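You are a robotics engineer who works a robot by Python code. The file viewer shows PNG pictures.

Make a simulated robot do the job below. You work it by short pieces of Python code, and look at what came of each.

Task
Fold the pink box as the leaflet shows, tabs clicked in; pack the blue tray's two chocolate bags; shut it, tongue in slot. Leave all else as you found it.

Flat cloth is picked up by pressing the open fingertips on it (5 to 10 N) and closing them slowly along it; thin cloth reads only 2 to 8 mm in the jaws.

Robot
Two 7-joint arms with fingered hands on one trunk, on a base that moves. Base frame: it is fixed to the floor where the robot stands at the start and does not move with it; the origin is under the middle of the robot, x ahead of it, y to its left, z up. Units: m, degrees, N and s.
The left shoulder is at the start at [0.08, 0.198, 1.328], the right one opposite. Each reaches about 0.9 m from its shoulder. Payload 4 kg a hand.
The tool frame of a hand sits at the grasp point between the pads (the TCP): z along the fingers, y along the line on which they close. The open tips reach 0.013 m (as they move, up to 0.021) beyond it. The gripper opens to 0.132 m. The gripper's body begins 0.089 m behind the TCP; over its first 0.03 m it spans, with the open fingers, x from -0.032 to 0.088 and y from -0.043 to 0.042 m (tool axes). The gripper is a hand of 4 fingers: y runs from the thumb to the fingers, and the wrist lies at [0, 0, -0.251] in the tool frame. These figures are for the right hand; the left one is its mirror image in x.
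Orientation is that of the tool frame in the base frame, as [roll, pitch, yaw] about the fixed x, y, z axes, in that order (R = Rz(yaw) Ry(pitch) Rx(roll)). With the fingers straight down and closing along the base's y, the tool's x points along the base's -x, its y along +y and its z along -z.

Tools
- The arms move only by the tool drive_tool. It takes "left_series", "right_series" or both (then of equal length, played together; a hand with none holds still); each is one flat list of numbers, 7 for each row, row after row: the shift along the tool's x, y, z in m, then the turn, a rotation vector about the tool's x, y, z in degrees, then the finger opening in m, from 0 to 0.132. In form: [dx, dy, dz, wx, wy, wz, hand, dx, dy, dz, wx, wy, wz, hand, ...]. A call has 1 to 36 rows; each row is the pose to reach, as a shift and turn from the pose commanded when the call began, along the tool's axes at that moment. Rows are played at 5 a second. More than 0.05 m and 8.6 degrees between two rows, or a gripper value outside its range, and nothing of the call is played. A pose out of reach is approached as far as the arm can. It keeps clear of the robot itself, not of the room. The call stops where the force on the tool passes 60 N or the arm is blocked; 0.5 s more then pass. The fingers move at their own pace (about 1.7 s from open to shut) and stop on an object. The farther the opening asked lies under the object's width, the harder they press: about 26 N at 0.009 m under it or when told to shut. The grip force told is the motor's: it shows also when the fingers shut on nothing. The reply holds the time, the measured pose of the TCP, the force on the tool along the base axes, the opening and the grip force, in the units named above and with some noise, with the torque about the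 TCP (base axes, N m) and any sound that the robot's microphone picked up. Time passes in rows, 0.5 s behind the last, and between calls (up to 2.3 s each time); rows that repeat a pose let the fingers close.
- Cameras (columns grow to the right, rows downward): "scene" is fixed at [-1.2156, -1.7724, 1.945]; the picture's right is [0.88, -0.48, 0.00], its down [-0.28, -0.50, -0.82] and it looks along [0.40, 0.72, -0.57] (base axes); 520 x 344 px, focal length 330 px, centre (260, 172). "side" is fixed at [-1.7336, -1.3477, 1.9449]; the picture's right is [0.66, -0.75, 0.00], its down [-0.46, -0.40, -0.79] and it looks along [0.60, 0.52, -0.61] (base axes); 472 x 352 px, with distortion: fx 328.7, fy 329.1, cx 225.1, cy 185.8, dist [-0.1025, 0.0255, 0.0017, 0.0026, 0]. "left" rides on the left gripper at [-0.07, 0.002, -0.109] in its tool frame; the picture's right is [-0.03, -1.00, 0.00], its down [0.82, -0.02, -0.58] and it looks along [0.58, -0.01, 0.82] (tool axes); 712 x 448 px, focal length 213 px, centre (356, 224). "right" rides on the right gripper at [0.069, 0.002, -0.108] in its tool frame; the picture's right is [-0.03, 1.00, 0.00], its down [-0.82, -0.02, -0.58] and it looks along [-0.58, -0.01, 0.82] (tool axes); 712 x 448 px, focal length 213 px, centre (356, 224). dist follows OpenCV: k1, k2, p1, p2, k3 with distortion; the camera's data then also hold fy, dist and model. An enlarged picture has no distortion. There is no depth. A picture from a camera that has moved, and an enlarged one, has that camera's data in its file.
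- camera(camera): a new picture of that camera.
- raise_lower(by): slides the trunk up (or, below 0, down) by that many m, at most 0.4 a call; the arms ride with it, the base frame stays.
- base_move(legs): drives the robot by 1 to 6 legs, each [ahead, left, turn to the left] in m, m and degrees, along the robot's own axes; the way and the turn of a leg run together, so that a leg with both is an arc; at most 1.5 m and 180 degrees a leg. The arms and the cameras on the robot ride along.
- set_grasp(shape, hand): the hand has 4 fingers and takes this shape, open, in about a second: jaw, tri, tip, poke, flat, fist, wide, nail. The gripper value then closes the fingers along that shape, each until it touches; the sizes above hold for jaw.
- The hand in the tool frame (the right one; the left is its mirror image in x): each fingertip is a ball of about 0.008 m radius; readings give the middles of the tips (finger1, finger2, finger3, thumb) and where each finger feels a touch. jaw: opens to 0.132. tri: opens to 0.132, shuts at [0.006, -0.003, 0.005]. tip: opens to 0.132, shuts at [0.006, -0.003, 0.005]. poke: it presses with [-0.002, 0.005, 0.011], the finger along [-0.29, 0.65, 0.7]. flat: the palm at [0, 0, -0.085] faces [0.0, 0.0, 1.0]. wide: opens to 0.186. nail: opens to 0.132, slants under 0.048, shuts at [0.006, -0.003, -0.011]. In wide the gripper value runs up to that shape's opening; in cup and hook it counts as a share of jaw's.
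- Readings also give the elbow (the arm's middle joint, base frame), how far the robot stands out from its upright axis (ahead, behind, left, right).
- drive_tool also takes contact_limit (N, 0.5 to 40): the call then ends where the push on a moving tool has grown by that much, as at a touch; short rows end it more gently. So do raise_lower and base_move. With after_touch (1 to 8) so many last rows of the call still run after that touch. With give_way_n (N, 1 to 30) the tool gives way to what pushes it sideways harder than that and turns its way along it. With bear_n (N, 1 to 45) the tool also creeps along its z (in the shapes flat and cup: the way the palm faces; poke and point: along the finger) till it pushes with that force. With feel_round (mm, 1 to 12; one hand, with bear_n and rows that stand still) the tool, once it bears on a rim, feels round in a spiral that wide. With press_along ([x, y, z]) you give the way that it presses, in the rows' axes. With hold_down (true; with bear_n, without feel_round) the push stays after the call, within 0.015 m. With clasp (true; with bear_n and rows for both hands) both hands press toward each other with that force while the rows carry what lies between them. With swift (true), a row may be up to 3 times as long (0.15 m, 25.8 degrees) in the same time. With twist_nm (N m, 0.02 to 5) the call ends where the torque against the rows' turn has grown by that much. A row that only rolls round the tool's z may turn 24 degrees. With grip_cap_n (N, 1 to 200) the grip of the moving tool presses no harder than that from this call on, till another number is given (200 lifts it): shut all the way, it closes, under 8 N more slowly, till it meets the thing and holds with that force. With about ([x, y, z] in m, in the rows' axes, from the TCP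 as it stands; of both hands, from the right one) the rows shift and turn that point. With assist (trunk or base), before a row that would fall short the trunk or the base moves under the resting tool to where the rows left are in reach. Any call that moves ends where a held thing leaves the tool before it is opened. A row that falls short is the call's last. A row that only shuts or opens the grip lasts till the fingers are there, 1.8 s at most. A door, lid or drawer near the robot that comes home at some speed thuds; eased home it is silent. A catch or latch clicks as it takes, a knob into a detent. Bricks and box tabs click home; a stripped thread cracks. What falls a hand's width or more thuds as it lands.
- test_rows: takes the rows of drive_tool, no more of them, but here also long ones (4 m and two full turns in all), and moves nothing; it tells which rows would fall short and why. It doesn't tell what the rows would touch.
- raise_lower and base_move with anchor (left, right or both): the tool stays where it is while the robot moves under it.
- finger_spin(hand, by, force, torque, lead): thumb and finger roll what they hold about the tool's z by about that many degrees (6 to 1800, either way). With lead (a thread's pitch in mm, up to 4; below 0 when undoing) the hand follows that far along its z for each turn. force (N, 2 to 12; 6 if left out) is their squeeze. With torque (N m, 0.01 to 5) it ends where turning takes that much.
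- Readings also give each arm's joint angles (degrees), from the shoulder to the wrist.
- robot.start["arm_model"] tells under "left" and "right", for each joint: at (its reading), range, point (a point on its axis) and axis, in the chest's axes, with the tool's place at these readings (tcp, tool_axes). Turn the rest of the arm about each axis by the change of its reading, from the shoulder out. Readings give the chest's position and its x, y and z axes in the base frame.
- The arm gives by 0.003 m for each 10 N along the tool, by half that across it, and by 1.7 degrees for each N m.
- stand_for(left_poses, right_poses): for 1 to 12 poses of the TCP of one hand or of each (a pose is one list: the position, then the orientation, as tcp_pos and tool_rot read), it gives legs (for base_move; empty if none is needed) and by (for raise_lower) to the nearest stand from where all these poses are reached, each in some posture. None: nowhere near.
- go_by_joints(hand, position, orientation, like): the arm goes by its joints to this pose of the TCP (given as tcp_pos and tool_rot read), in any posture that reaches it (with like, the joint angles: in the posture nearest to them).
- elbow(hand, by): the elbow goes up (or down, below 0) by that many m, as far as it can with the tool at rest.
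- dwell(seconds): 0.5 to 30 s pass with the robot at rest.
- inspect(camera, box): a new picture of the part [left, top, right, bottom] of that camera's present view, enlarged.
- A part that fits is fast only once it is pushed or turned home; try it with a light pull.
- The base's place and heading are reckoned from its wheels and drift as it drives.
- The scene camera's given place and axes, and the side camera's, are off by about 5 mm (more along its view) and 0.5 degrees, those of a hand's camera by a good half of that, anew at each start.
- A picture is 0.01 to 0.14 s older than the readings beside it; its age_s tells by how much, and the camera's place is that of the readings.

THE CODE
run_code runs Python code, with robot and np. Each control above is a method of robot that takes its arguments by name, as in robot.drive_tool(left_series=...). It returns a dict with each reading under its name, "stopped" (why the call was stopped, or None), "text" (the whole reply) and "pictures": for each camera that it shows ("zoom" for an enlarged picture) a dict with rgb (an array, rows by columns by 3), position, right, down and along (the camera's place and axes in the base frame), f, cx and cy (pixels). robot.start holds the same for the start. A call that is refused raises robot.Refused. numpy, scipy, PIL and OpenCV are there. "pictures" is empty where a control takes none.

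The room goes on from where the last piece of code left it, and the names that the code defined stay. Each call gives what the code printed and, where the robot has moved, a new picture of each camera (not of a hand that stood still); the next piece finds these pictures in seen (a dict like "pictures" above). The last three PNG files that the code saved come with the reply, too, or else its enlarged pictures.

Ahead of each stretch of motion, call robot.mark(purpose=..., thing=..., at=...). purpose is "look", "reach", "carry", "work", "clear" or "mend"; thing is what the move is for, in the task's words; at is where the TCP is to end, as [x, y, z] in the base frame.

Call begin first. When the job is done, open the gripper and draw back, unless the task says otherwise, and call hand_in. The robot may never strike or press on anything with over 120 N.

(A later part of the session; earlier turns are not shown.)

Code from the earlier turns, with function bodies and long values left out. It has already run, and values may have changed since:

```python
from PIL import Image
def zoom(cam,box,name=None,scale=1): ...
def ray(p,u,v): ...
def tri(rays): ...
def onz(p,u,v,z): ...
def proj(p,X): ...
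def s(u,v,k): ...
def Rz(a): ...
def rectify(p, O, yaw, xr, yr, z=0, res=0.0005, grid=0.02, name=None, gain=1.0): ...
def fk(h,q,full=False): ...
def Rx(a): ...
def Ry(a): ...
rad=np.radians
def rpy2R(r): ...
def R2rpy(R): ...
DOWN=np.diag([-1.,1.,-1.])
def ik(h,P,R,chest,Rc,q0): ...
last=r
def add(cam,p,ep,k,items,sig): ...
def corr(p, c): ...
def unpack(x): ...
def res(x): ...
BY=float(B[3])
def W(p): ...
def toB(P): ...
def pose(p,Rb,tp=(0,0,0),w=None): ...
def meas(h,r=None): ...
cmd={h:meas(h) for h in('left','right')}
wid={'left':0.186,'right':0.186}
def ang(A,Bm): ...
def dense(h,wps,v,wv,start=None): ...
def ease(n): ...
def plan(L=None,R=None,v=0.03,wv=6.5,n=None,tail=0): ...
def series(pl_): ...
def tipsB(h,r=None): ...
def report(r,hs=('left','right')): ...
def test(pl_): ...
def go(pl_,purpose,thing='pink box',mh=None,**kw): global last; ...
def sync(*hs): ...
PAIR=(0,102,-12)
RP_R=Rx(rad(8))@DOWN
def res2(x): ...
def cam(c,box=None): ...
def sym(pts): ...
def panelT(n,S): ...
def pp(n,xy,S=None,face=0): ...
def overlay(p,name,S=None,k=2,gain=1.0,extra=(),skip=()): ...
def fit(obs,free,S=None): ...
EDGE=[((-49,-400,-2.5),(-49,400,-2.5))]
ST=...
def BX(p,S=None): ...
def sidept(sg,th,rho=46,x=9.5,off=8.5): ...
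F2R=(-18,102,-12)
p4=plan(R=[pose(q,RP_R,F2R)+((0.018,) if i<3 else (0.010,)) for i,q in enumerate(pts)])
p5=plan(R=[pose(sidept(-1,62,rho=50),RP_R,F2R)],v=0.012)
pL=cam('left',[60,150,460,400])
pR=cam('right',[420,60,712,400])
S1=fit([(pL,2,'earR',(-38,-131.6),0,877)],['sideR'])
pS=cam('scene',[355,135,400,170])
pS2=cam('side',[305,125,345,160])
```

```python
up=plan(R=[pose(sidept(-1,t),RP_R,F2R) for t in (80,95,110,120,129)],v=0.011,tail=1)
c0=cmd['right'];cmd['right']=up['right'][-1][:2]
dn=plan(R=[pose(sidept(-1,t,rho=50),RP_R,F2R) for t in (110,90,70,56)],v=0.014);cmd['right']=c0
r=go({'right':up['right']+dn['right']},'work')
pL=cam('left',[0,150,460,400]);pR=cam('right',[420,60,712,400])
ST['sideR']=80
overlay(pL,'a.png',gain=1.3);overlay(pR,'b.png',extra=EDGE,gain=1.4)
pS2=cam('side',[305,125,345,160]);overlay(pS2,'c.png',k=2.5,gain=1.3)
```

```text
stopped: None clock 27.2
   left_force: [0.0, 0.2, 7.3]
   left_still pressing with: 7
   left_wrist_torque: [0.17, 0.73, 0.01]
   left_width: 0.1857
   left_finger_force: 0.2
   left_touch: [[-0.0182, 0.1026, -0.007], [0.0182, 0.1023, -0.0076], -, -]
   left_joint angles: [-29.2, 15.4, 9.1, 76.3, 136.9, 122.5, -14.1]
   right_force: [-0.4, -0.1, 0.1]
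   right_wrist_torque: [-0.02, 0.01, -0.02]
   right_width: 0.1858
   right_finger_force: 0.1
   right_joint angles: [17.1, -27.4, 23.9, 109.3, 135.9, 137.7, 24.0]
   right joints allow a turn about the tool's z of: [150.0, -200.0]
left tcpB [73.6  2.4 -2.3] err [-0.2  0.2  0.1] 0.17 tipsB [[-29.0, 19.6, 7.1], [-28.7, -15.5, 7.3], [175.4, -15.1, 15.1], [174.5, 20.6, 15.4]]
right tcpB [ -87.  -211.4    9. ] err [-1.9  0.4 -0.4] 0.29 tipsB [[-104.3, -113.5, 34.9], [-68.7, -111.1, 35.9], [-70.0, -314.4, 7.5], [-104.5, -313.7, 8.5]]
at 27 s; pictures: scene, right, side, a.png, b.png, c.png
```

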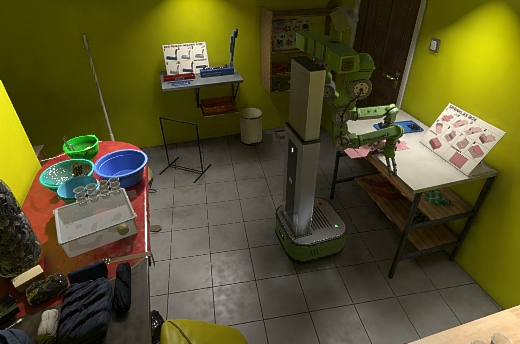

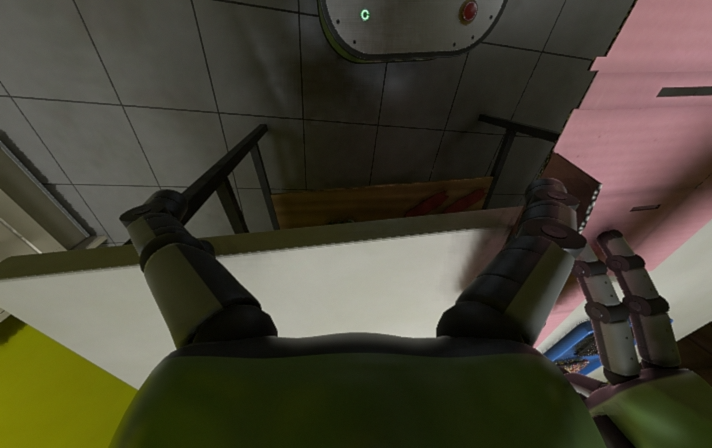

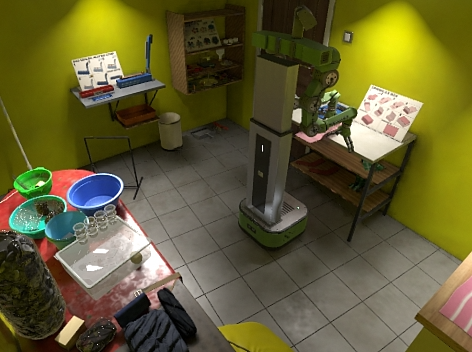

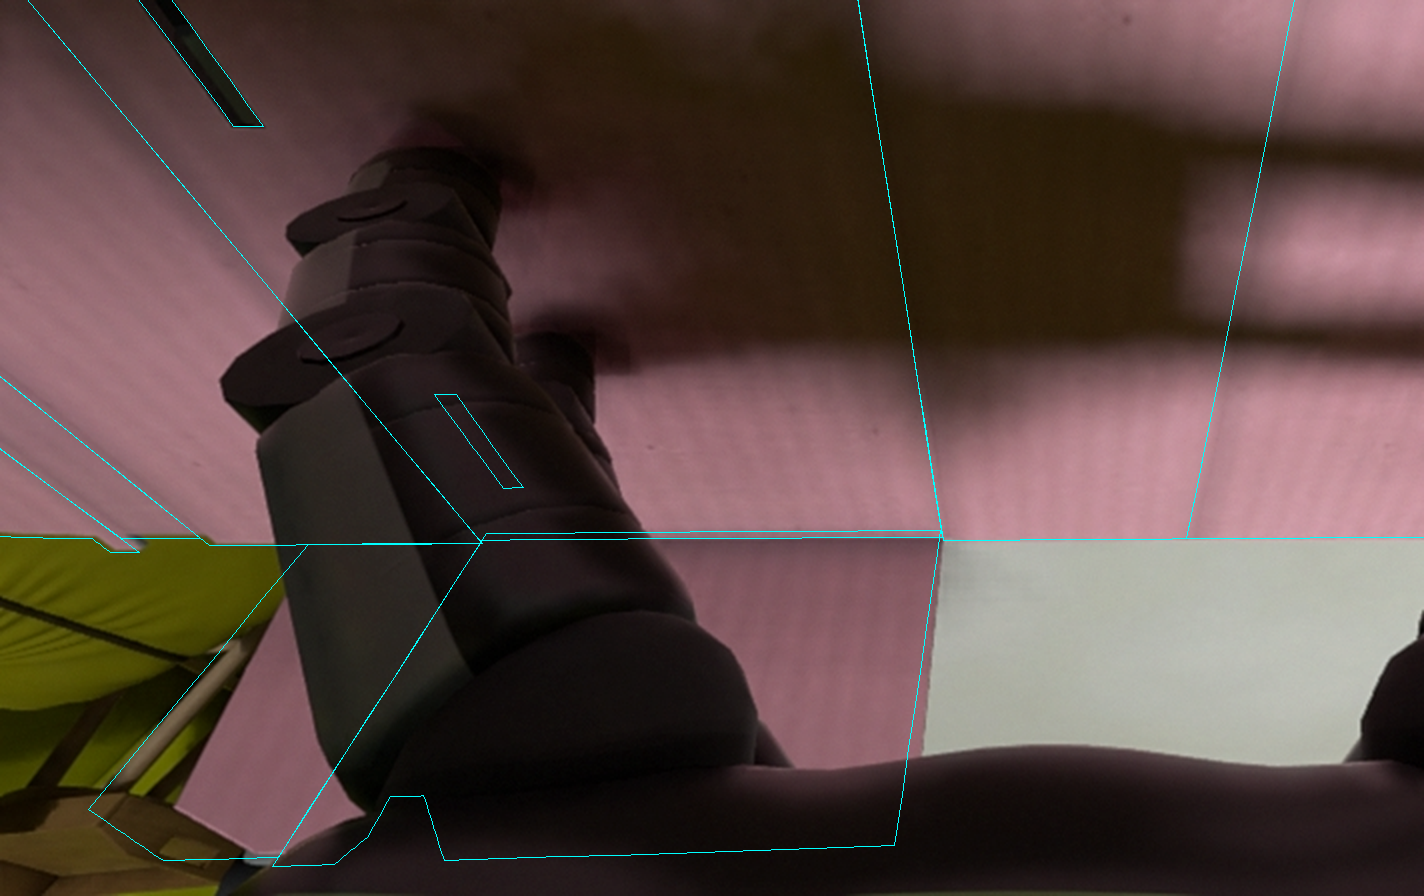

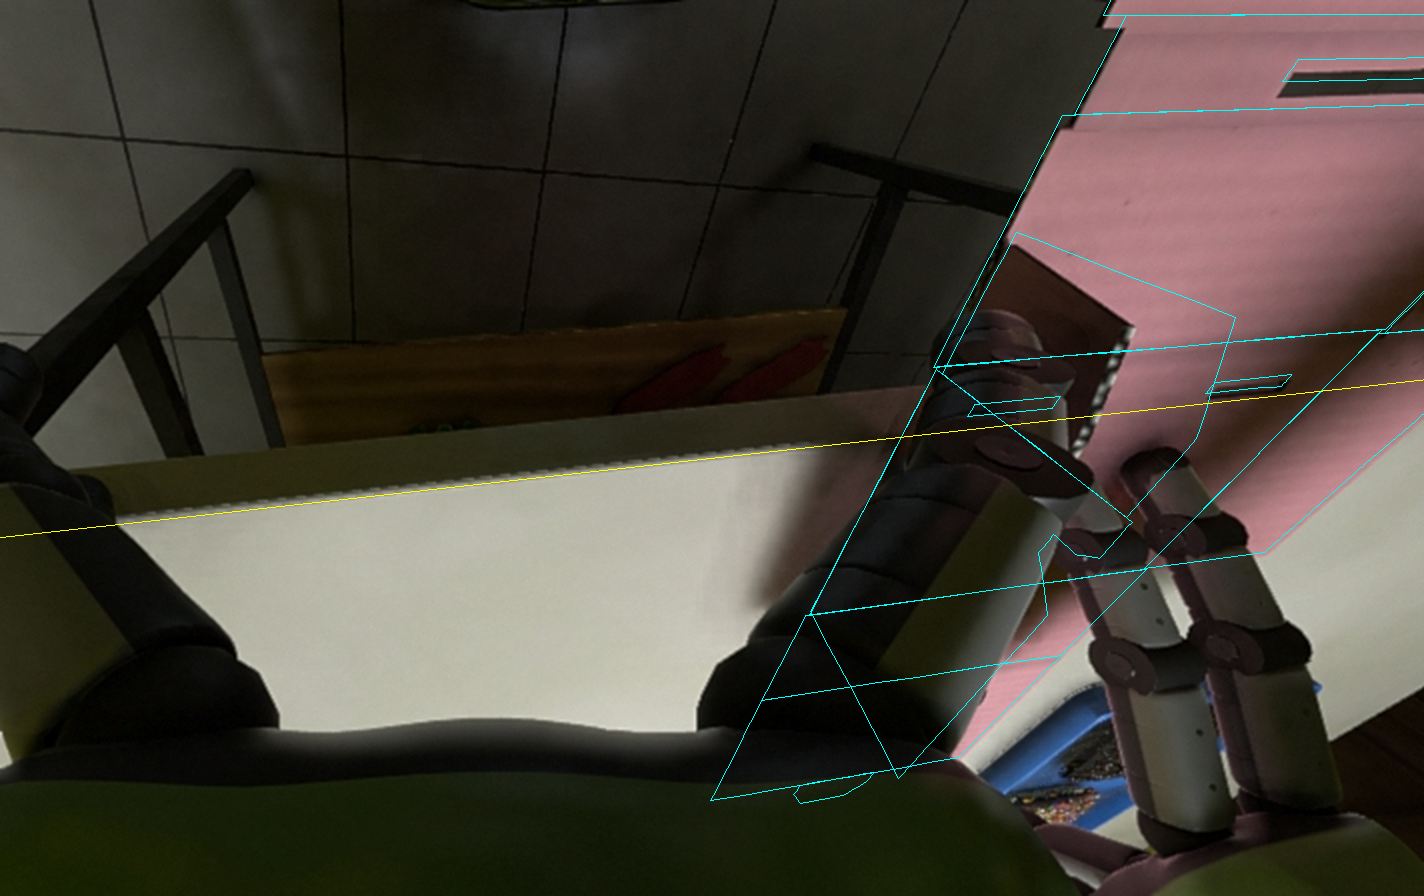

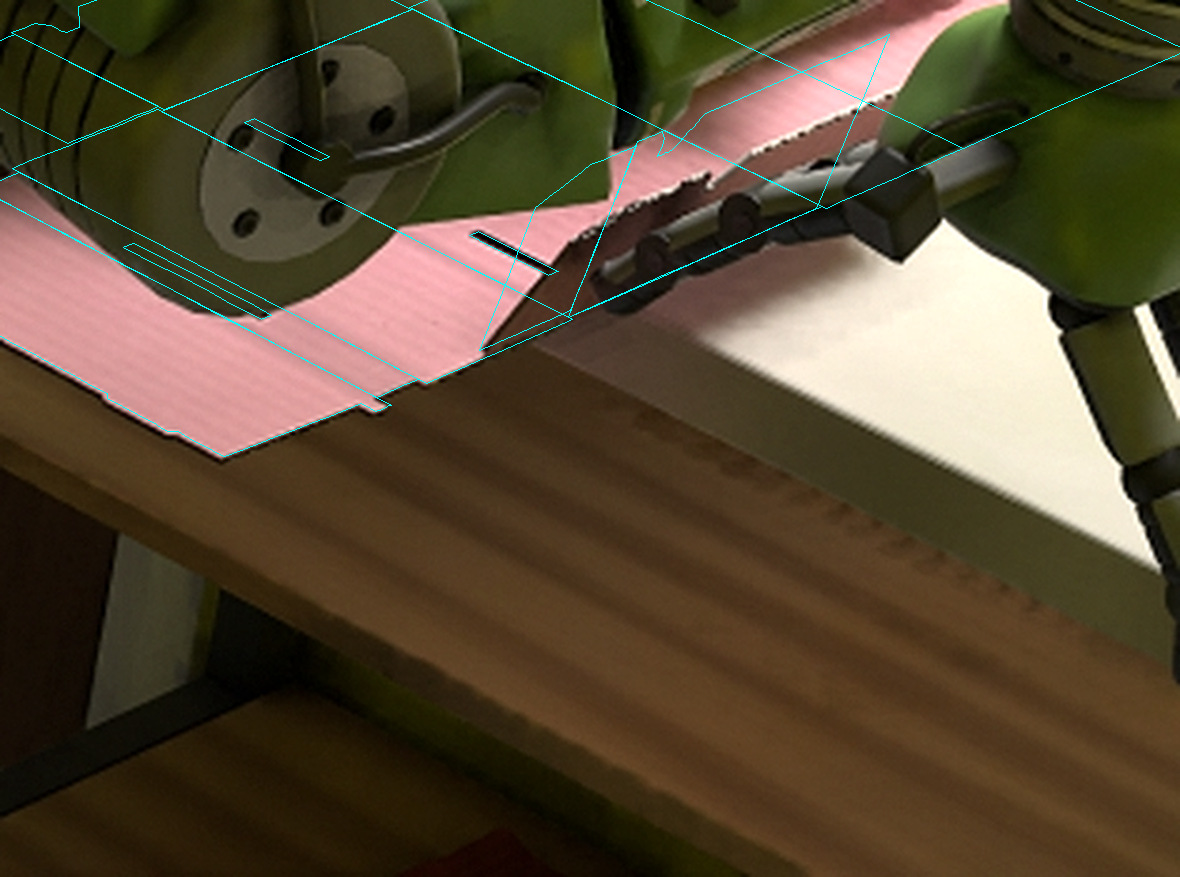

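```python
P,R=cmd['left'];d=lambda v:Rz(BY)@np.array(v)/1000
pl_=plan(L=[(P+d((0,0,11)),R,None),(P+d((8,16,11)),R,None),(P+d((8,16,0)),R,None)],v=0.011,n=5)
r=go(pl_,'work')
def chain(h,*segs):
    c0=cmd[h];w0=wid[h];rows=[]
    for wps,kw in segs:
        pl_=plan(**{('L' if h=='left' else 'R'):wps},**kw)[h];rows+=pl_;cmd[h]=pl_[-1][:2];wid[h]=pl_[-1][2]
    cmd[h]=c0;wid[h]=w0;return {h:rows}
p6=chain('right',([pose(sidept(-1,t),RP_R,F2R) for t in (75,95,115,135,145,154)],dict(v=0.013,tail=4)),([pose(sidept(-1,t,rho=50),RP_R,F2R) for t in (135,110,90,70,56)],dict(v=0.016)))
if last['left_force'][2]>3:
    r=go(p6,'work')
pS2=cam('side',[305,125,345,160]);ST['sideR']=64.5;overlay(pS2,'c.png',k=2.5,gain=1.3)
pR=cam('right',[420,60,712,400]);overlay(pR,'b.png',extra=EDGE,gain=1.4)
```

```text
stopped: None clock 28.5
   left_force: [-0.2, 0.6, 6.9]
   left_wrist_torque: [0.19, 0.69, -0.04]
   left_width: 0.186
   left_finger_force: 0.2
   left_touch: [[-0.0188, 0.1039, -0.0077], [0.0176, 0.104, -0.0089], -, -]
   left_joint angles: [-27.1, 14.7, 9.3, 76.8, 137.1, 121.8, -15.8]
   right_force: [-0.3, 0.2, 0.3]
   right_wrist_torque: [-0.06, 0.03, 0.0]
   right_width: 0.1854
   right_finger_force: 0.0
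   right_joint angles: [17.0, -27.5, 23.9, 109.5, 135.9, 137.6, 24.1]
   left joints allow a turn about the tool's z of: [160.0, -180.0]
left tcpB [81.6 17.3 -1.8] err [-0.3 -1.   0.6] 0.64 tipsB [[-22.8, 35.1, 7.2], [-22.9, -0.7, 7.2], [183.1, -0.6, 16.8], [182.3, 35.1, 17.2]]
right tcpB [ -87.3 -211.4    9.3] err [-2.3  0.4 -0.1] 0.27 tipsB [[-104.7, -113.3, 34.8], [-68.6, -112.2, 35.2], [-70.3, -314.4, 8.2], [-104.8, -313.7, 9.1]]
stopped: None clock 32.7
   left_force: [1.4, 1.8, 7.8]
   left_wrist_torque: [0.13, 0.74, -0.28]
   left_width: 0.1859
   left_finger_force: 0.0
   left_touch: [[-0.0178, 0.103, -0.0075], [0.018, 0.1018, -0.0068], -, -]
   left_joint angles: [-26.8, 15.2, 9.4, 76.1, 137.1, 122.4, -16.9]
   right_force: [0.8, -0.7, 0.0]
   right_wrist_torque: [-0.04, -0.03, 0.0]
   right_width: 0.1853
   right_finger_force: 0.1
   right_joint angles: [17.0, -27.4, 24.2, 109.1, 135.4, 138.2, 23.5]
   right joints allow a turn about the tool's z of: [150.0, -200.0]
left tcpB [81.3 19.2 -2.3] err [-0.6  0.9  0.1] 0.63 tipsB [[-21.1, 37.8, 7.5], [-21.5, 2.2, 6.8], [183.4, 0.3, 14.3], [182.5, 36.1, 15.2]]
right tcpB [ -86.9 -211.9    9.5] err [-1.8 -0.1  0.1] 0.1 tipsB [[-105.2, -112.1, 36.2], [-69.2, -113.8, 35.2], [-69.6, -314.8, 8.3], [-104.1, -314.3, 9.4]]
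at 33 s; pictures: scene, left, side, c.png, b.png
```

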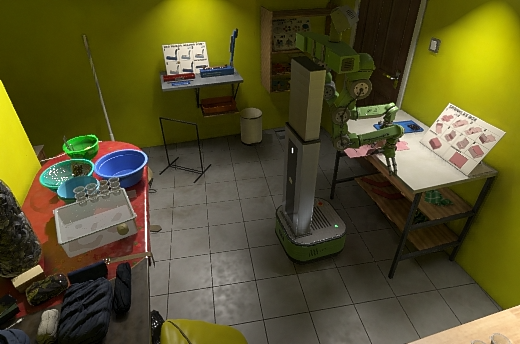

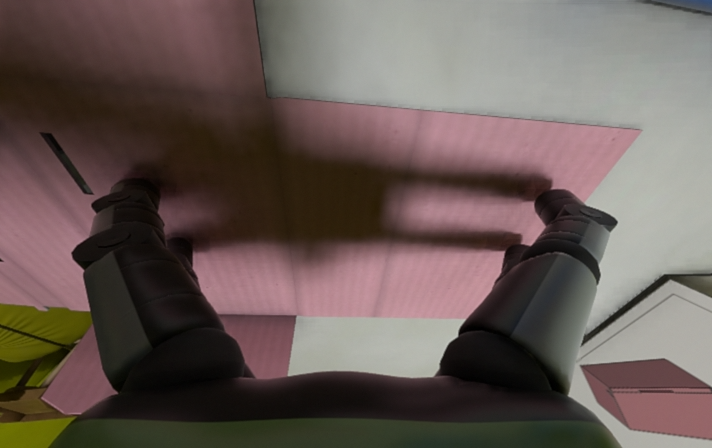

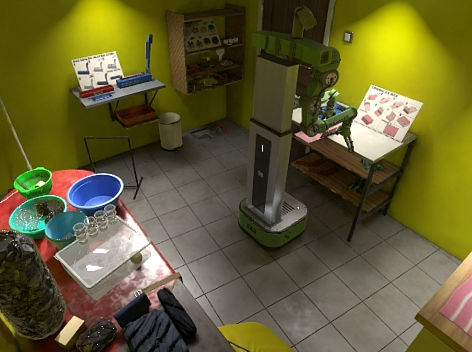

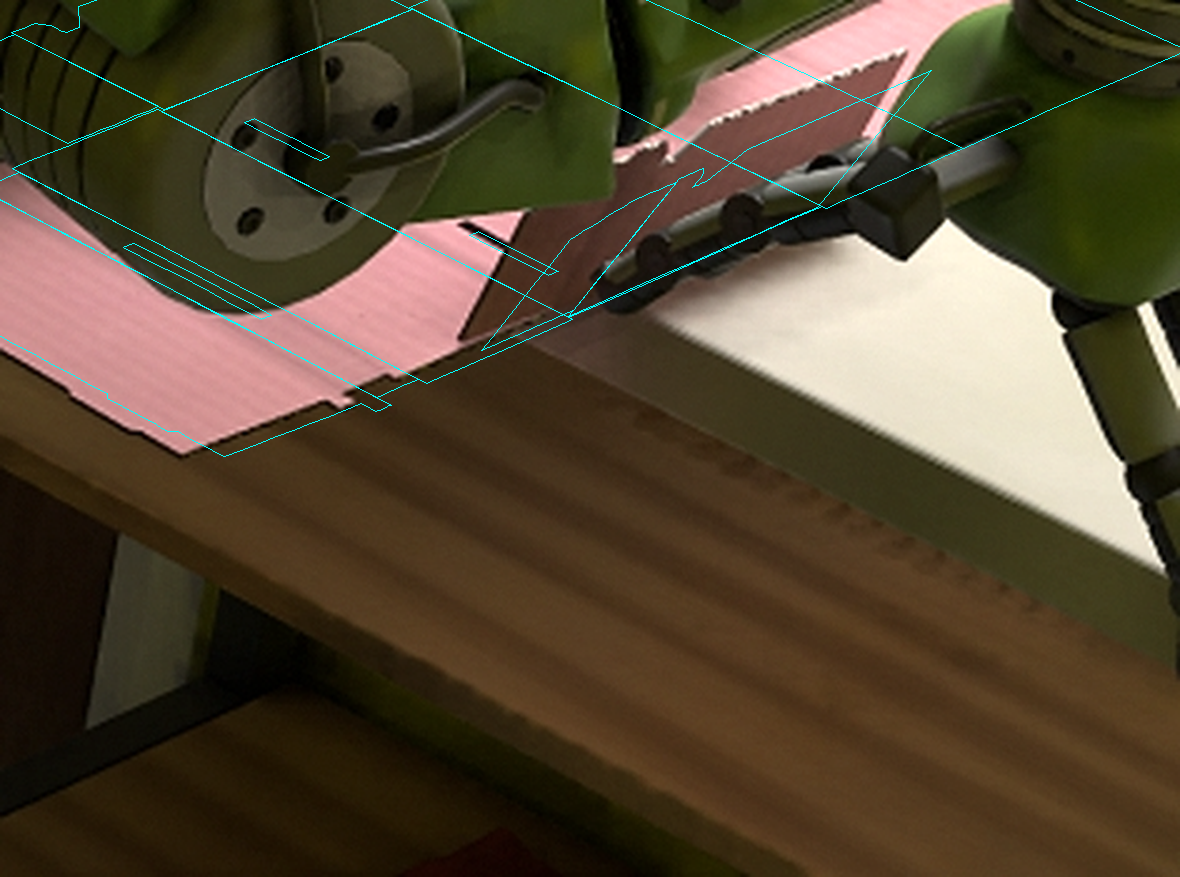

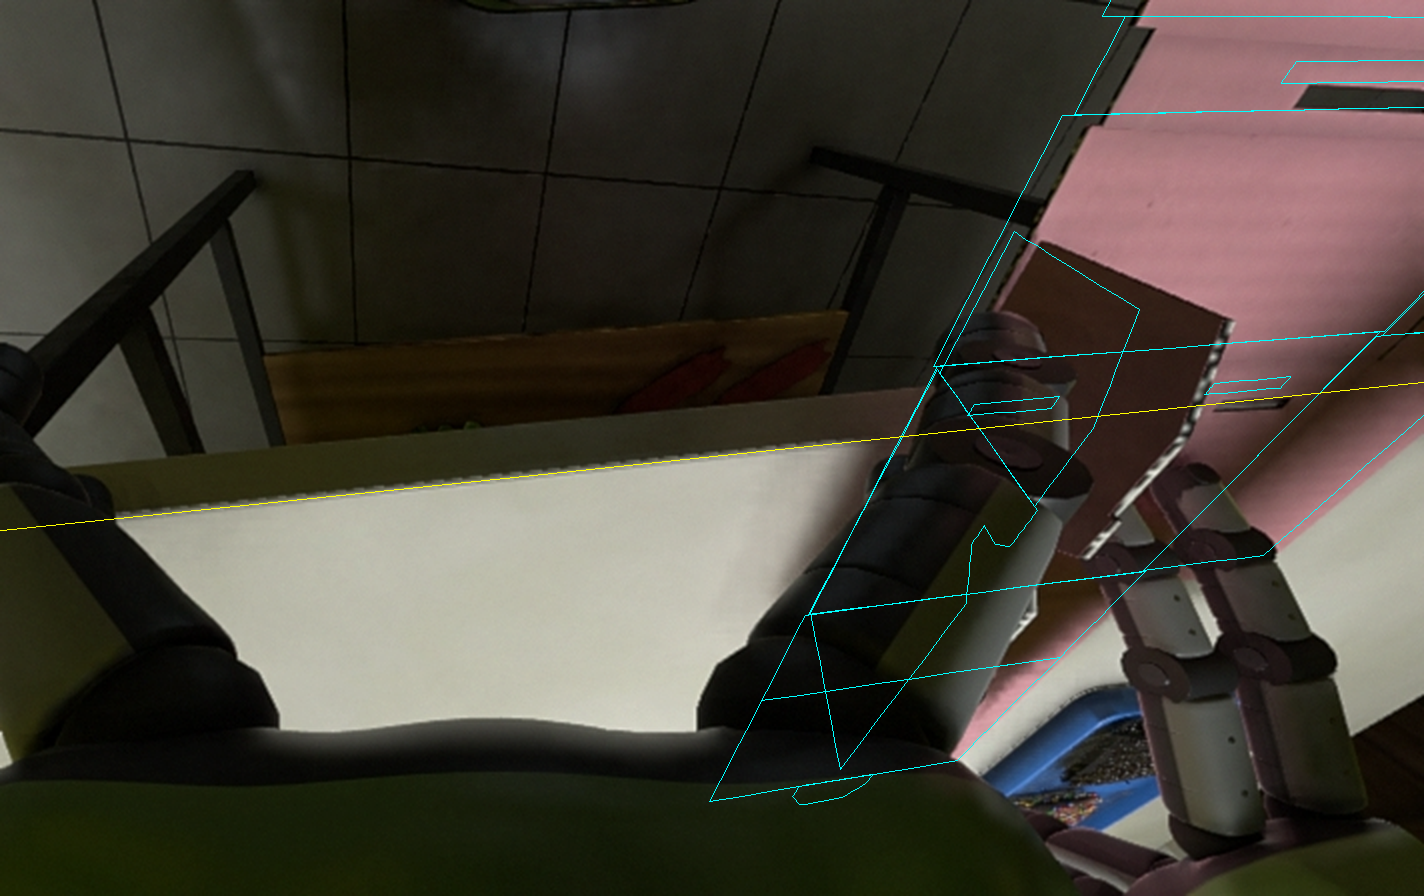

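```python
pL=cam('left')
Image.fromarray(pL['rgb']).resize((1424,896),Image.LANCZOS).save('a.png')
ST=fit([(pL,1,'base',(19,58.5),50,132),(pL,1,'base',(14.7,58.5),40,132),(pL,1,'base',(19,28.7),94,194),(pL,1,'lid',(284,80),641,129),(pL,1,'back',(113.5,80),267,97),
(pS2,2.5,'inner',(-141,-74.2),183,453),(pS2,2.5,'sideR',(112.5,-140.8),902,49),(pS2,2.5,'earR',(-38,-81),460,337),(pS2,2.5,'sideR',(31,-140.8),709,120),(pR,2,'earR',(-38,-131.6),1236,321),(pL,1,'earR',(-38,-131.6),41,396)],['x','y','yaw','sideR'])
overlay(pS2,'c.png',k=2.5,gain=1.3);overlay(pL,'a.png')
```

```text
{'x': -72.5, 'y': 7.6, 'yaw': -3.2, 'sideR': 73.0} res px [ 1.7  2.2  0.6  1.5  1.2  1.8  4.3 -2.   2.4 -1.8  2.8 -5.4 -0.7 -0.1
 -1.2  1.2 -0.7  1.   1.1 -8.9  1.3  4.2]
at 33 s; pictures: c.png, a.png
```

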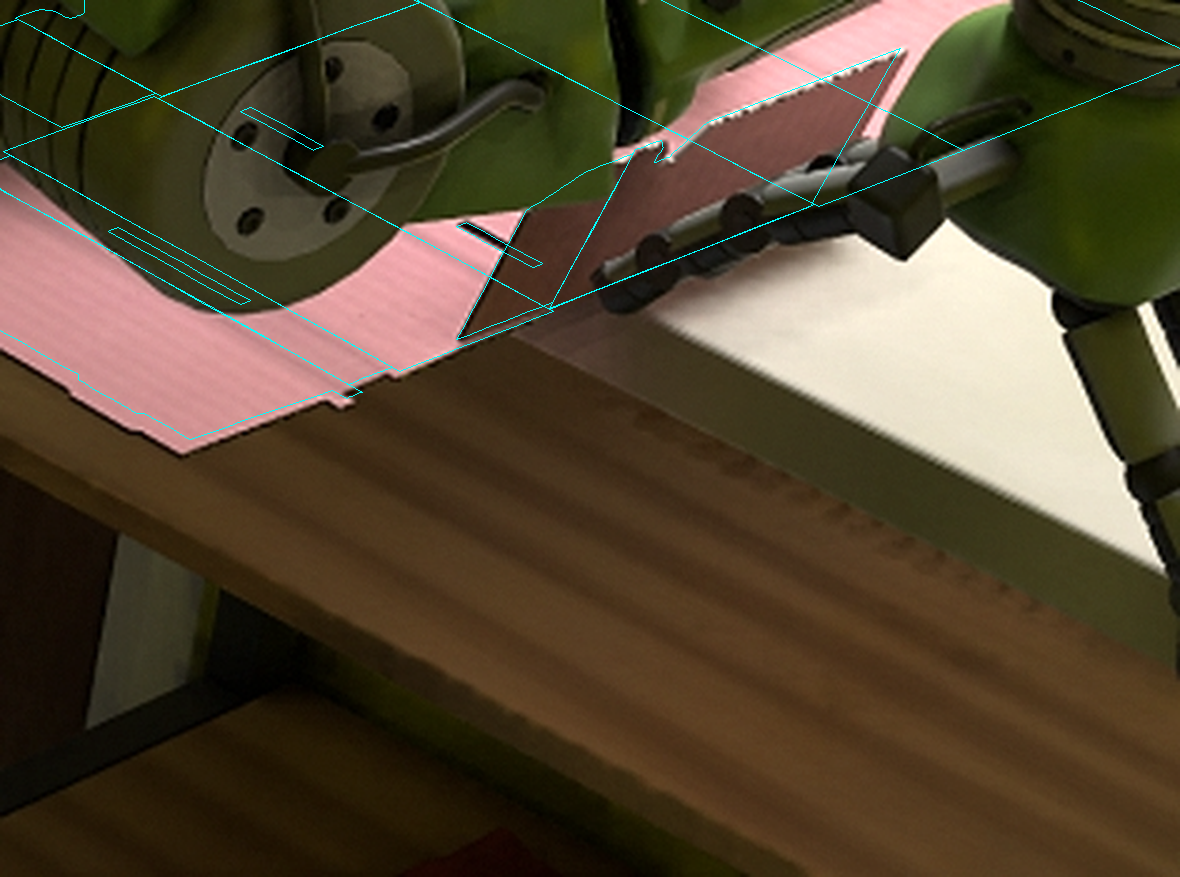

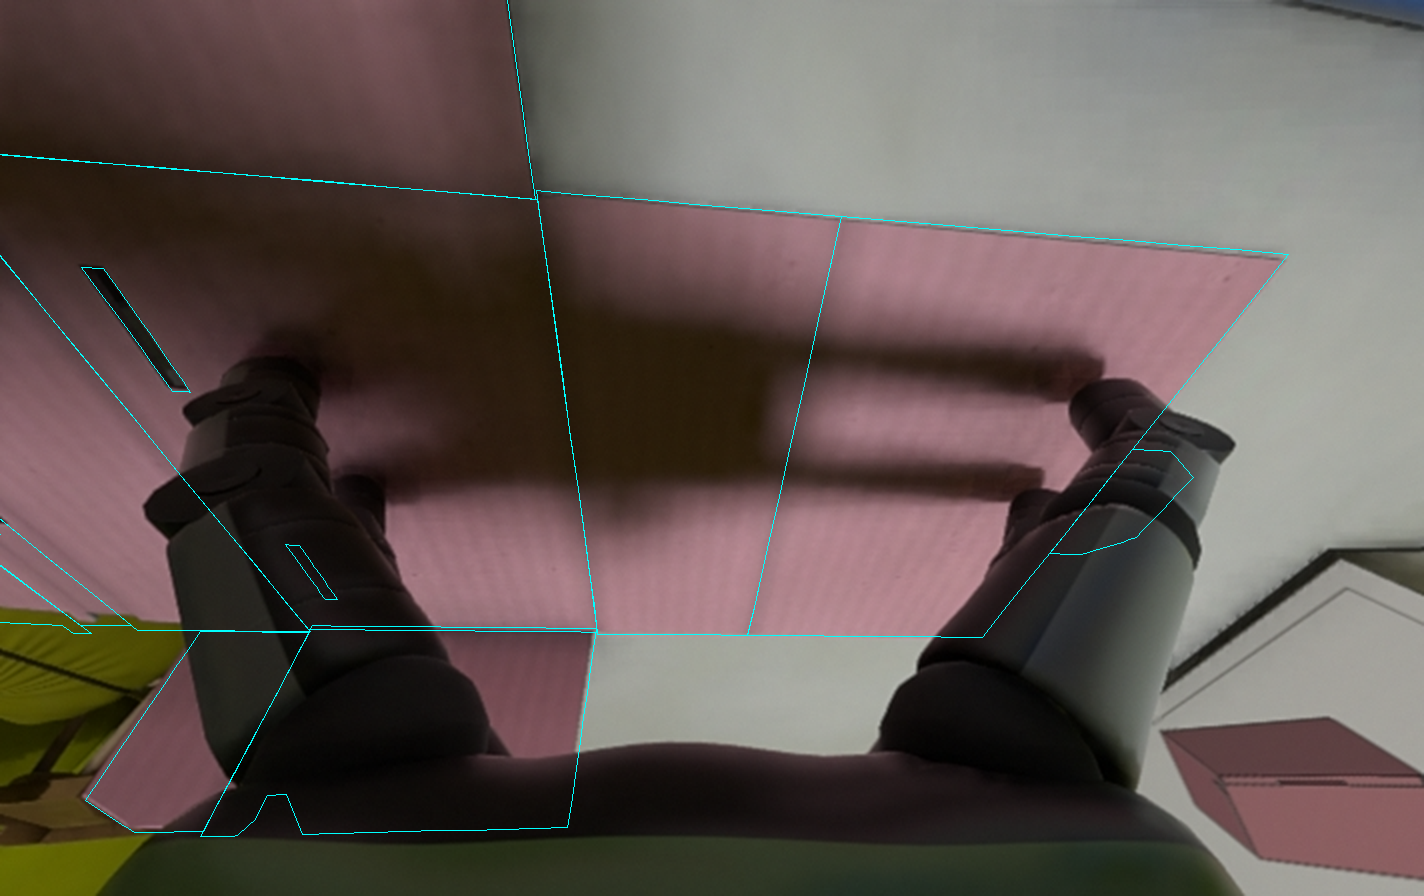

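```python
def xform(P,R,c,a,shift):   # turn about vertical through c (B mm), then shift (B mm)
    Q=Rz(rad(a));cw=W(c);return (cw+Q@(P-cw)+d(shift),Q@R,None)
P,R=cmd['left']
RP_L=Rx(rad(-8))@Rz(rad(180))@DOWN;F2L=(18,102,-12)
Lrows=chain('left',([xform(P,R,(-21,20,0),3.4,(-9,-1,0))],dict(n=4)),
  ([xform(P,R,(-21,20,0),3.4,(-9,0,25)),pose((20,120,75),Rz(rad(120))@DOWN),pose((-65,235,50),Rx(rad(-5))@Rz(rad(160))@DOWN),pose((-70,182,25),RP_L,F2L)],dict(n=17)))['left']
RH_R=Ry(rad(-3))@Rz(rad(90))@DOWN
Rrows=chain('right',([pose((-80,-135,62),RP_R,F2R)],dict(n=4)),([pose((-55,-200,85),Rx(rad(3))@Rz(rad(22))@DOWN),pose((20,-110,88),Rz(rad(58))@DOWN),pose((-27,-20,65),Ry(rad(-2))@Rz(rad(80))@DOWN,PAIR),pose((-25,-14,20),RH_R,PAIR)],dict(n=17)))['right']
p7={'left':Lrows,'right':Rrows}
TIPS=np.array([[18,102,-12],[-18,102,-12],[-18,-102,-13],[18,-102,-13]])/1000
def tp(row): return np.array([toB(row[0]+row[1]@t) for t in TIPS])
for a,b in zip(Lrows,Rrows):
    A_,B_=tp(a),tp(b);print(np.round(A_[[0,2]]).tolist(),np.round(B_[[1,3]]).tolist(),round(np.linalg.norm(A_[:,None]-B_[None],axis=2).min()),round(np.linalg.norm(a[0]-b[0])*1000))
_=test(p7)
```

```text
[[-23.0, 0.0, 6.0], [181.0, 39.0, 14.0]] [[-70.0, -118.0, 42.0], [-106.0, -320.0, 15.0]] 132 291
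[[-24.0, -0.0, 6.0], [178.0, 42.0, 14.0]] [[-74.0, -124.0, 49.0], [-110.0, -326.0, 21.0]] 140 298
[[-26.0, -0.0, 6.0], [176.0, 45.0, 14.0]] [[-77.0, -129.0, 55.0], [-113.0, -332.0, 28.0]] 147 305
[[-28.0, -1.0, 6.0], [173.0, 47.0, 14.0]] [[-80.0, -135.0, 62.0], [-116.0, -337.0, 35.0]] 154 311
[[-28.0, -0.0, 20.0], [173.0, 48.0, 28.0]] [[-80.0, -131.0, 69.0], [-107.0, -335.0, 44.0]] 149 306
[[-28.0, -2.0, 38.0], [171.0, 54.0, 46.0]] [[-79.0, -123.0, 82.0], [-88.0, -329.0, 60.0]] 139 297
[[-32.0, 3.0, 56.0], [160.0, 80.0, 62.0]] [[-78.0, -114.0, 95.0], [-67.0, -320.0, 77.0]] 131 293
[[-41.0, 18.0, 71.0], [142.0, 114.0, 75.0]] [[-77.0, -104.0, 102.0], [-45.0, -309.0, 89.0]] 132 295
[[-51.0, 37.0, 82.0], [122.0, 151.0, 85.0]] [[-76.0, -95.0, 102.0], [-24.0, -296.0, 94.0]] 136 301
[[-59.0, 52.0, 87.0], [101.0, 184.0, 88.0]] [[-74.0, -86.0, 102.0], [-2.0, -280.0, 95.0]] 140 307
[[-64.0, 63.0, 88.0], [82.0, 211.0, 86.0]] [[-72.0, -76.0, 102.0], [20.0, -262.0, 97.0]] 141 308
[[-70.0, 75.0, 87.0], [60.0, 236.0, 83.0]] [[-69.0, -67.0, 102.0], [41.0, -242.0, 98.0]] 142 309
[[-75.0, 86.0, 85.0], [38.0, 260.0, 79.0]] [[-66.0, -57.0, 101.0], [62.0, -220.0, 99.0]] 144 312
[[-79.0, 98.0, 83.0], [15.0, 282.0, 74.0]] [[-61.0, -47.0, 101.0], [83.0, -197.0, 100.0]] 147 315
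[[-82.0, 110.0, 79.0], [-8.0, 303.0, 68.0]] [[-55.0, -38.0, 99.0], [103.0, -172.0, 101.0]] 152 319
[[-84.0, 123.0, 75.0], [-29.0, 322.0, 61.0]] [[-45.0, -27.0, 94.0], [126.0, -144.0, 97.0]] 156 323
[[-83.0, 136.0, 70.0], [-49.0, 340.0, 53.0]] [[-33.0, -15.0, 84.0], [149.0, -114.0, 89.0]] 159 327
[[-80.0, 149.0, 61.0], [-67.0, 355.0, 41.0]] [[-25.0, -5.0, 72.0], [166.0, -85.0, 79.0]] 164 331
[[-76.0, 163.0, 47.0], [-85.0, 369.0, 24.0]] [[-24.0, 0.0, 55.0], [174.0, -61.0, 64.0]] 172 335
[[-72.0, 175.0, 33.0], [-99.0, 379.0, 7.0]] [[-24.0, 3.0, 33.0], [178.0, -42.0, 44.0]] 179 338
[[-70.0, 182.0, 25.0], [-106.0, 384.0, -2.0]] [[-25.0, 4.0, 20.0], [179.0, -32.0, 32.0]] 184 339
every row is in reach
left fingertips at the last pose, as now bent (base frame): [[0.304, -0.274, 0.821], [0.34, -0.281, 0.821], [0.382, -0.084, 0.794], [0.347, -0.077, 0.794]]
right fingertips at the last pose, as now bent (base frame): [[0.339, -0.5, 0.82], [0.347, -0.465, 0.82], [0.546, -0.507, 0.832], [0.537, -0.542, 0.833]]
at 33 s; pictures: scene, side
```

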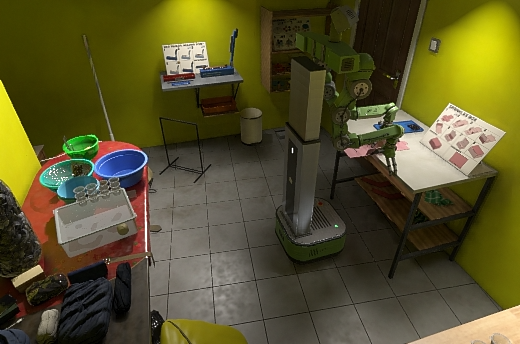

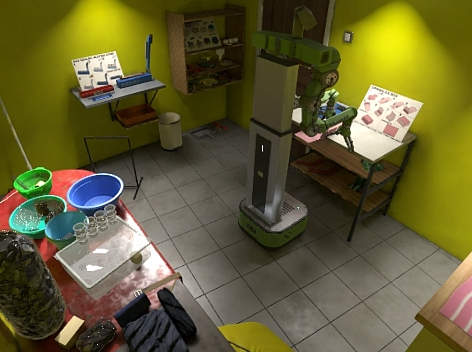

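```python
r=go(p7,'reach',mh='left')
sync('left','right')
ST.update(x=-81,y=5,yaw=0)
pL=cam('left');pR=cam('right');pS2=cam('side',[285,115,355,168])
overlay(pL,'a.png',extra=EDGE);overlay(pR,'b.png',extra=EDGE,gain=1.3);overlay(pS2,'c.png',k=2.5,gain=1.3)
```

```text
stopped: None clock 38.1
   left_force: [0.1, 1.0, -0.3]
   left_wrist_torque: [0.02, 0.0, -0.02]
   left_width: 0.1859
   left_finger_force: 0.0
   left_joint angles: [21.1, -14.3, 1.3, 118.7, 136.4, 137.1, 18.4]
   right_force: [-0.4, 0.5, 0.1]
   right_wrist_torque: [0.01, -0.05, 0.0]
   right_width: 0.1853
   right_finger_force: 0.0
   right_joint angles: [-21.7, -1.8, 36.0, 66.8, 136.9, 121.8, -19.4]
   left joints allow a turn about the tool's z of: [190.0, -150.0]
   right joints allow a turn about the tool's z of: [190.0, -160.0]
left tcpB [-87.2 282.   -5.4] err [ 0.8  0.7 -4.3] 1.21 tipsB [[-105.6, 182.7, 21.4], [-70.1, 182.0, 22.7], [-69.0, 385.6, -6.2], [-104.8, 384.6, -5.6]]
right tcpB [ 78.  -11.7  14.6] err [0.5 2.3 1.2] 0.23 tipsB [[-25.1, -29.6, 21.9], [-23.1, 6.4, 21.3], [179.4, 5.3, 32.9], [178.5, -29.2, 33.8]]
at 38 s; pictures: scene, right, left, side, a.png, b.png, c.png
```

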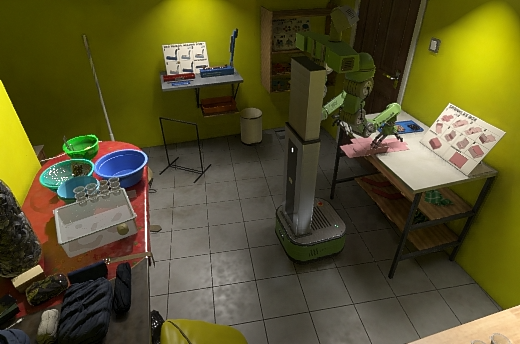

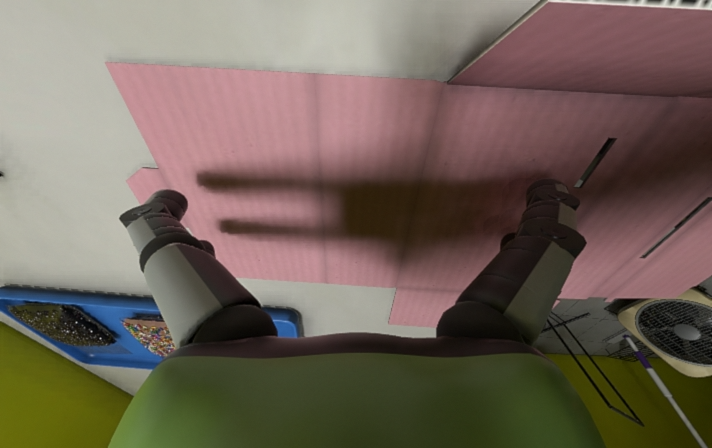

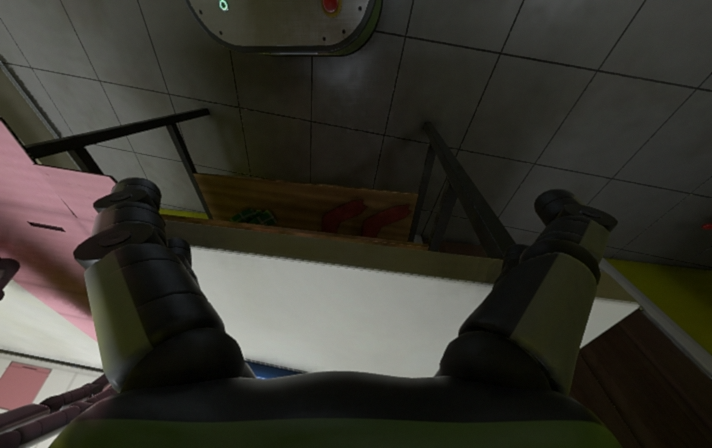

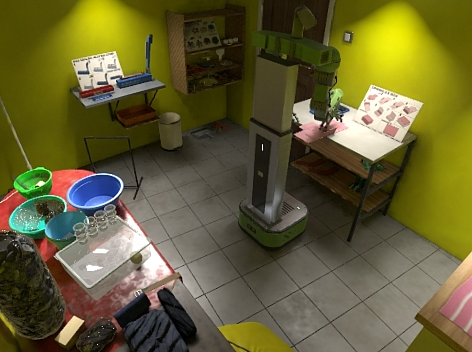

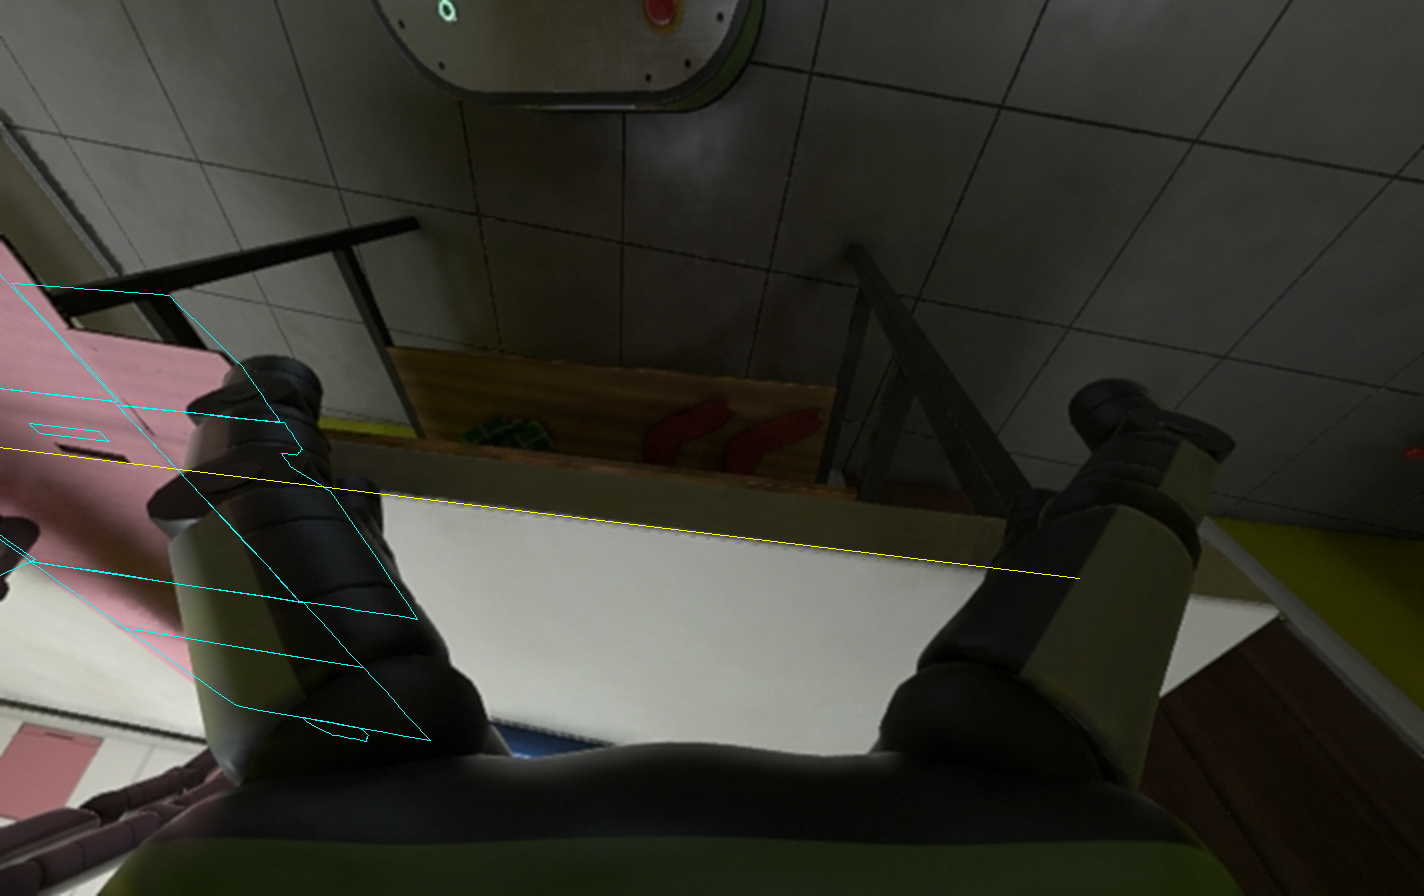

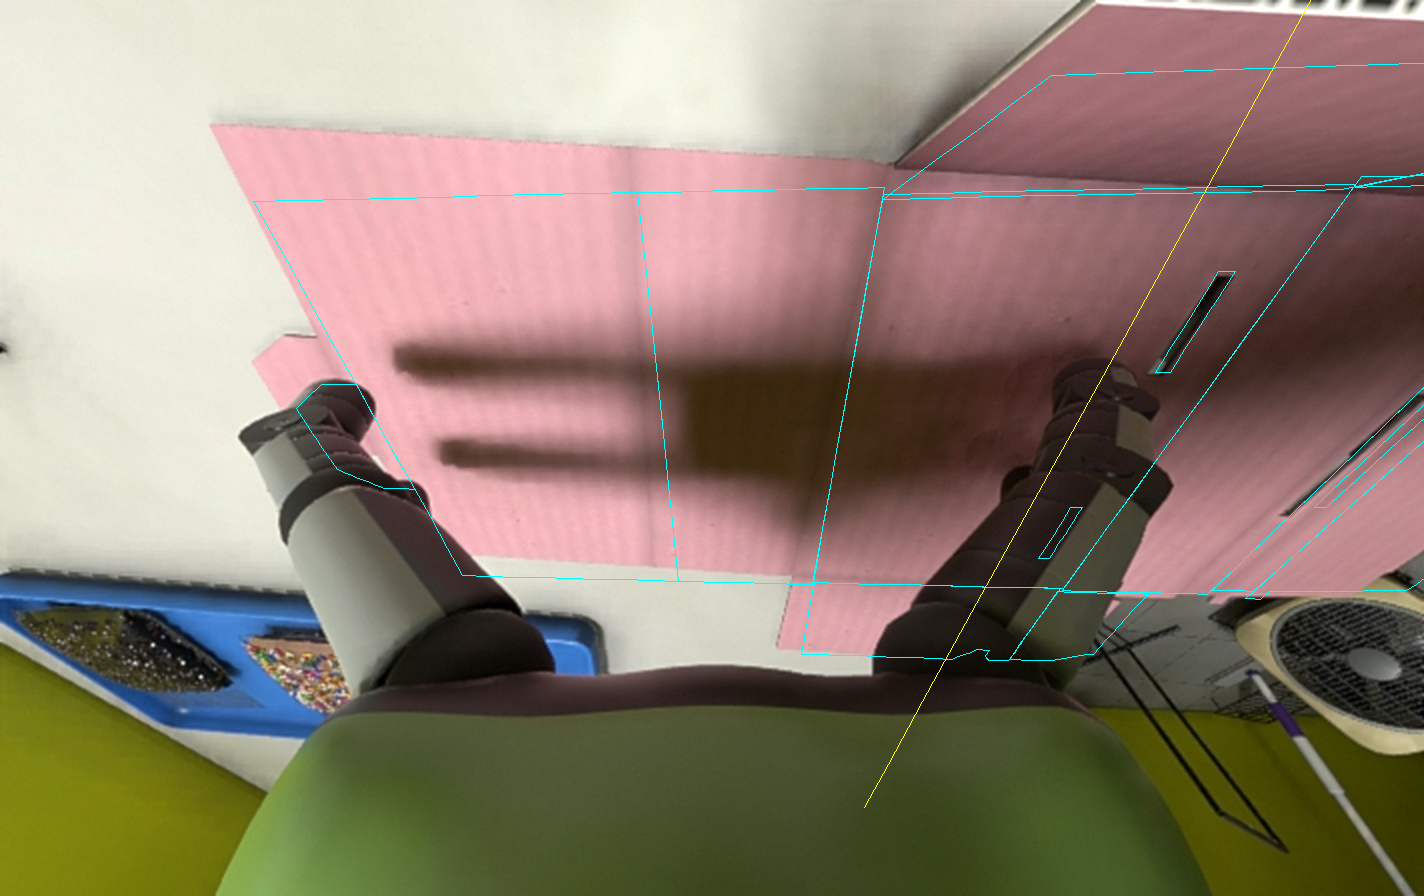

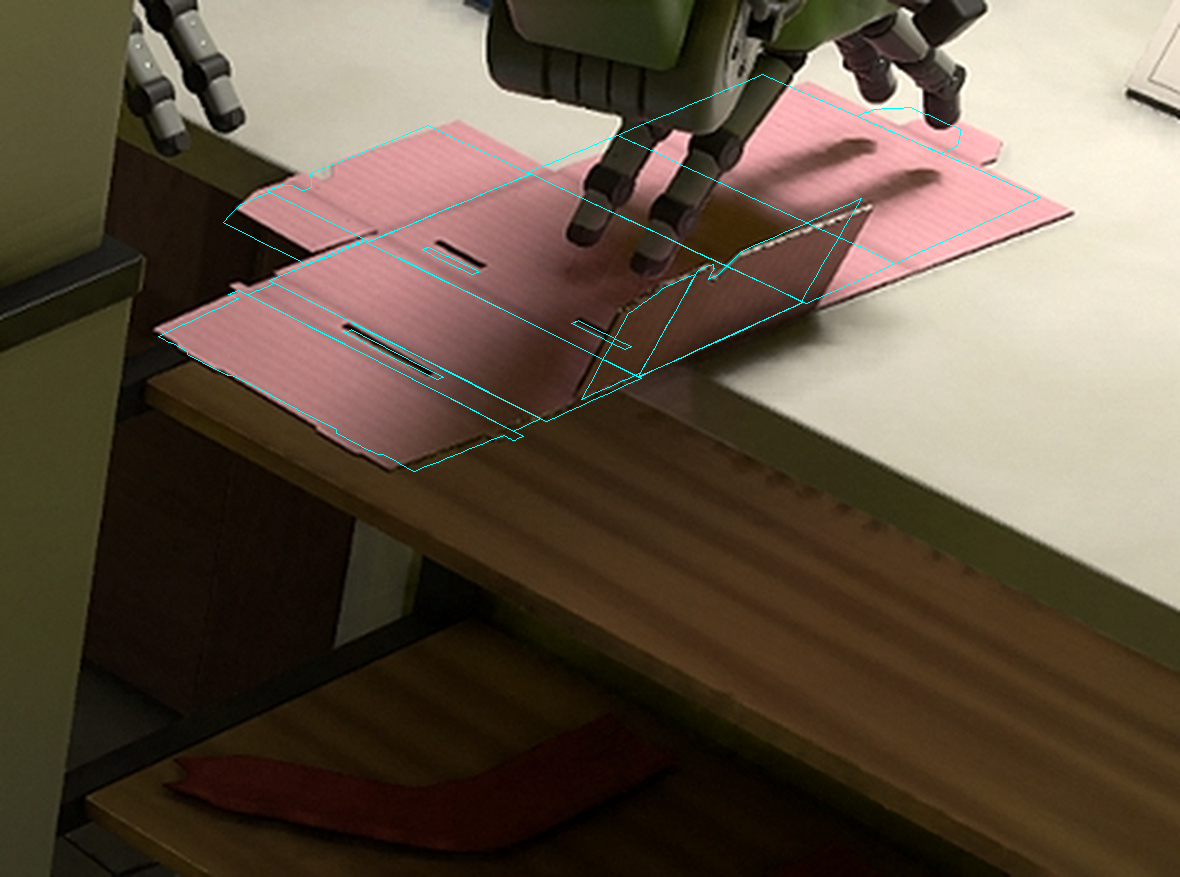

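```python
ST=fit([(pS2,2.5,'lid',(284,-80),1074,212),(pS2,2.5,'lid',(284,80),808,82),(pS2,2.5,'sideL',(112.5,140.8),461,121),(pS2,2.5,'earL',(-38,131.6),239,208),(pS2,2.5,'sideR',(112.5,-140.8),869,205),(pS2,2.5,'inner',(-141,74.2),153,329),(pS2,2.5,'inner',(-141,-74.2),392,467),(pS2,2.5,'earL',(1.5,81),376,232),
(pR,2,'lid',(284,-80),211,124),(pR,2,'sideL',(112.5,140.8),776,648),(pR,2,'sideR',(112.5,-140.8),1100,5),(pR,2,'base',(19,-28.7),1147,374),(pL,2,'earL',(-38,131.6),219,353),(pL,2,'earL',(-38,81),70,329)],['x','y','yaw','sideR','front'])
print('edge in box x at y=+125',(-49.5-ST['x'])+125*np.sin(rad(ST['yaw'])))
def RB(Rb): return Rz(rad(ST['yaw']))@Rb
hold=pose(BX((52,-18,7)),RB(RH_R),PAIR);print(toB(hold[0]),toB(cmd['right'][0]))
p8=plan(R=[pose(BX((52,-18,13)),RB(RH_R),PAIR),pose(BX((52,-18,7)),RB(RH_R),PAIR)],n=3,tail=3)
r=go(p8,'reach',bear_n=10,hold_down=True)
```

```text
{'x': -76.0, 'y': 8.0, 'yaw': -4.3, 'sideR': 72.0, 'front': -2.0} res px [-0.7  0.2 -0.   0.1 -0.9  0.2 -0.9  0.4 -0.1  0.5 -0.2 -0.7 -1.6  0.4
  0.3 -0.6  0.3 -2.6 -0.8 -0.3 -1.8 -0.5 -1.8  1.7  2.4 -1.7 -3.2 -2.5]
edge in box x at y=+125 17.17404217477324
[ 76.7059 -21.4382   0.3547] [ 78.0316 -11.6831  14.5922]
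stopped: None clock 39.8
   left_force: [0.3, -0.3, -0.8]
   left_mean force: [0.06, -0.32, -0.1]
   left_wrist_torque: [0.0, 0.01, 0.01]
   left_width: 0.1859
   left_finger_force: 0.0
   left_joint angles: [21.1, -14.3, 1.4, 118.7, 136.4, 137.2, 18.4]
   right_force: [2.0, -2.6, 9.2]
   right_mean force: [1.52, -2.02, 10.88]
   right_still pressing with: 10
   right_wrist_torque: [0.25, 1.0, 0.16]
   right_width: 0.186
   right_finger_force: 0.0
   right_touch: [[0.0181, 0.1039, -0.0083], [-0.0188, 0.1038, -0.0079], -, -]
   right_joint angles: [-20.1, -0.4, 33.1, 65.5, 139.1, 119.2, -15.6]
   right joints allow a turn about the tool's z of: [190.0, -160.0]
left tcpB [-87.5 281.9  -5.2] err [-0.3 -0.2  0.2] 0.1 tipsB [[-105.9, 182.6, 21.8], [-70.4, 181.9, 23.0], [-69.3, 385.5, -6.1], [-105.1, 384.5, -5.6]]
right tcpB [ 77.2 -23.2  -3.9] err [0. 0. 0.] 0.0 tipsB [[-28.0, -33.7, 6.7], [-24.1, 2.2, 7.5], [179.9, -13.1, 12.1], [176.8, -47.5, 12.8]]
at 40 s; pictures: scene, right, side
```

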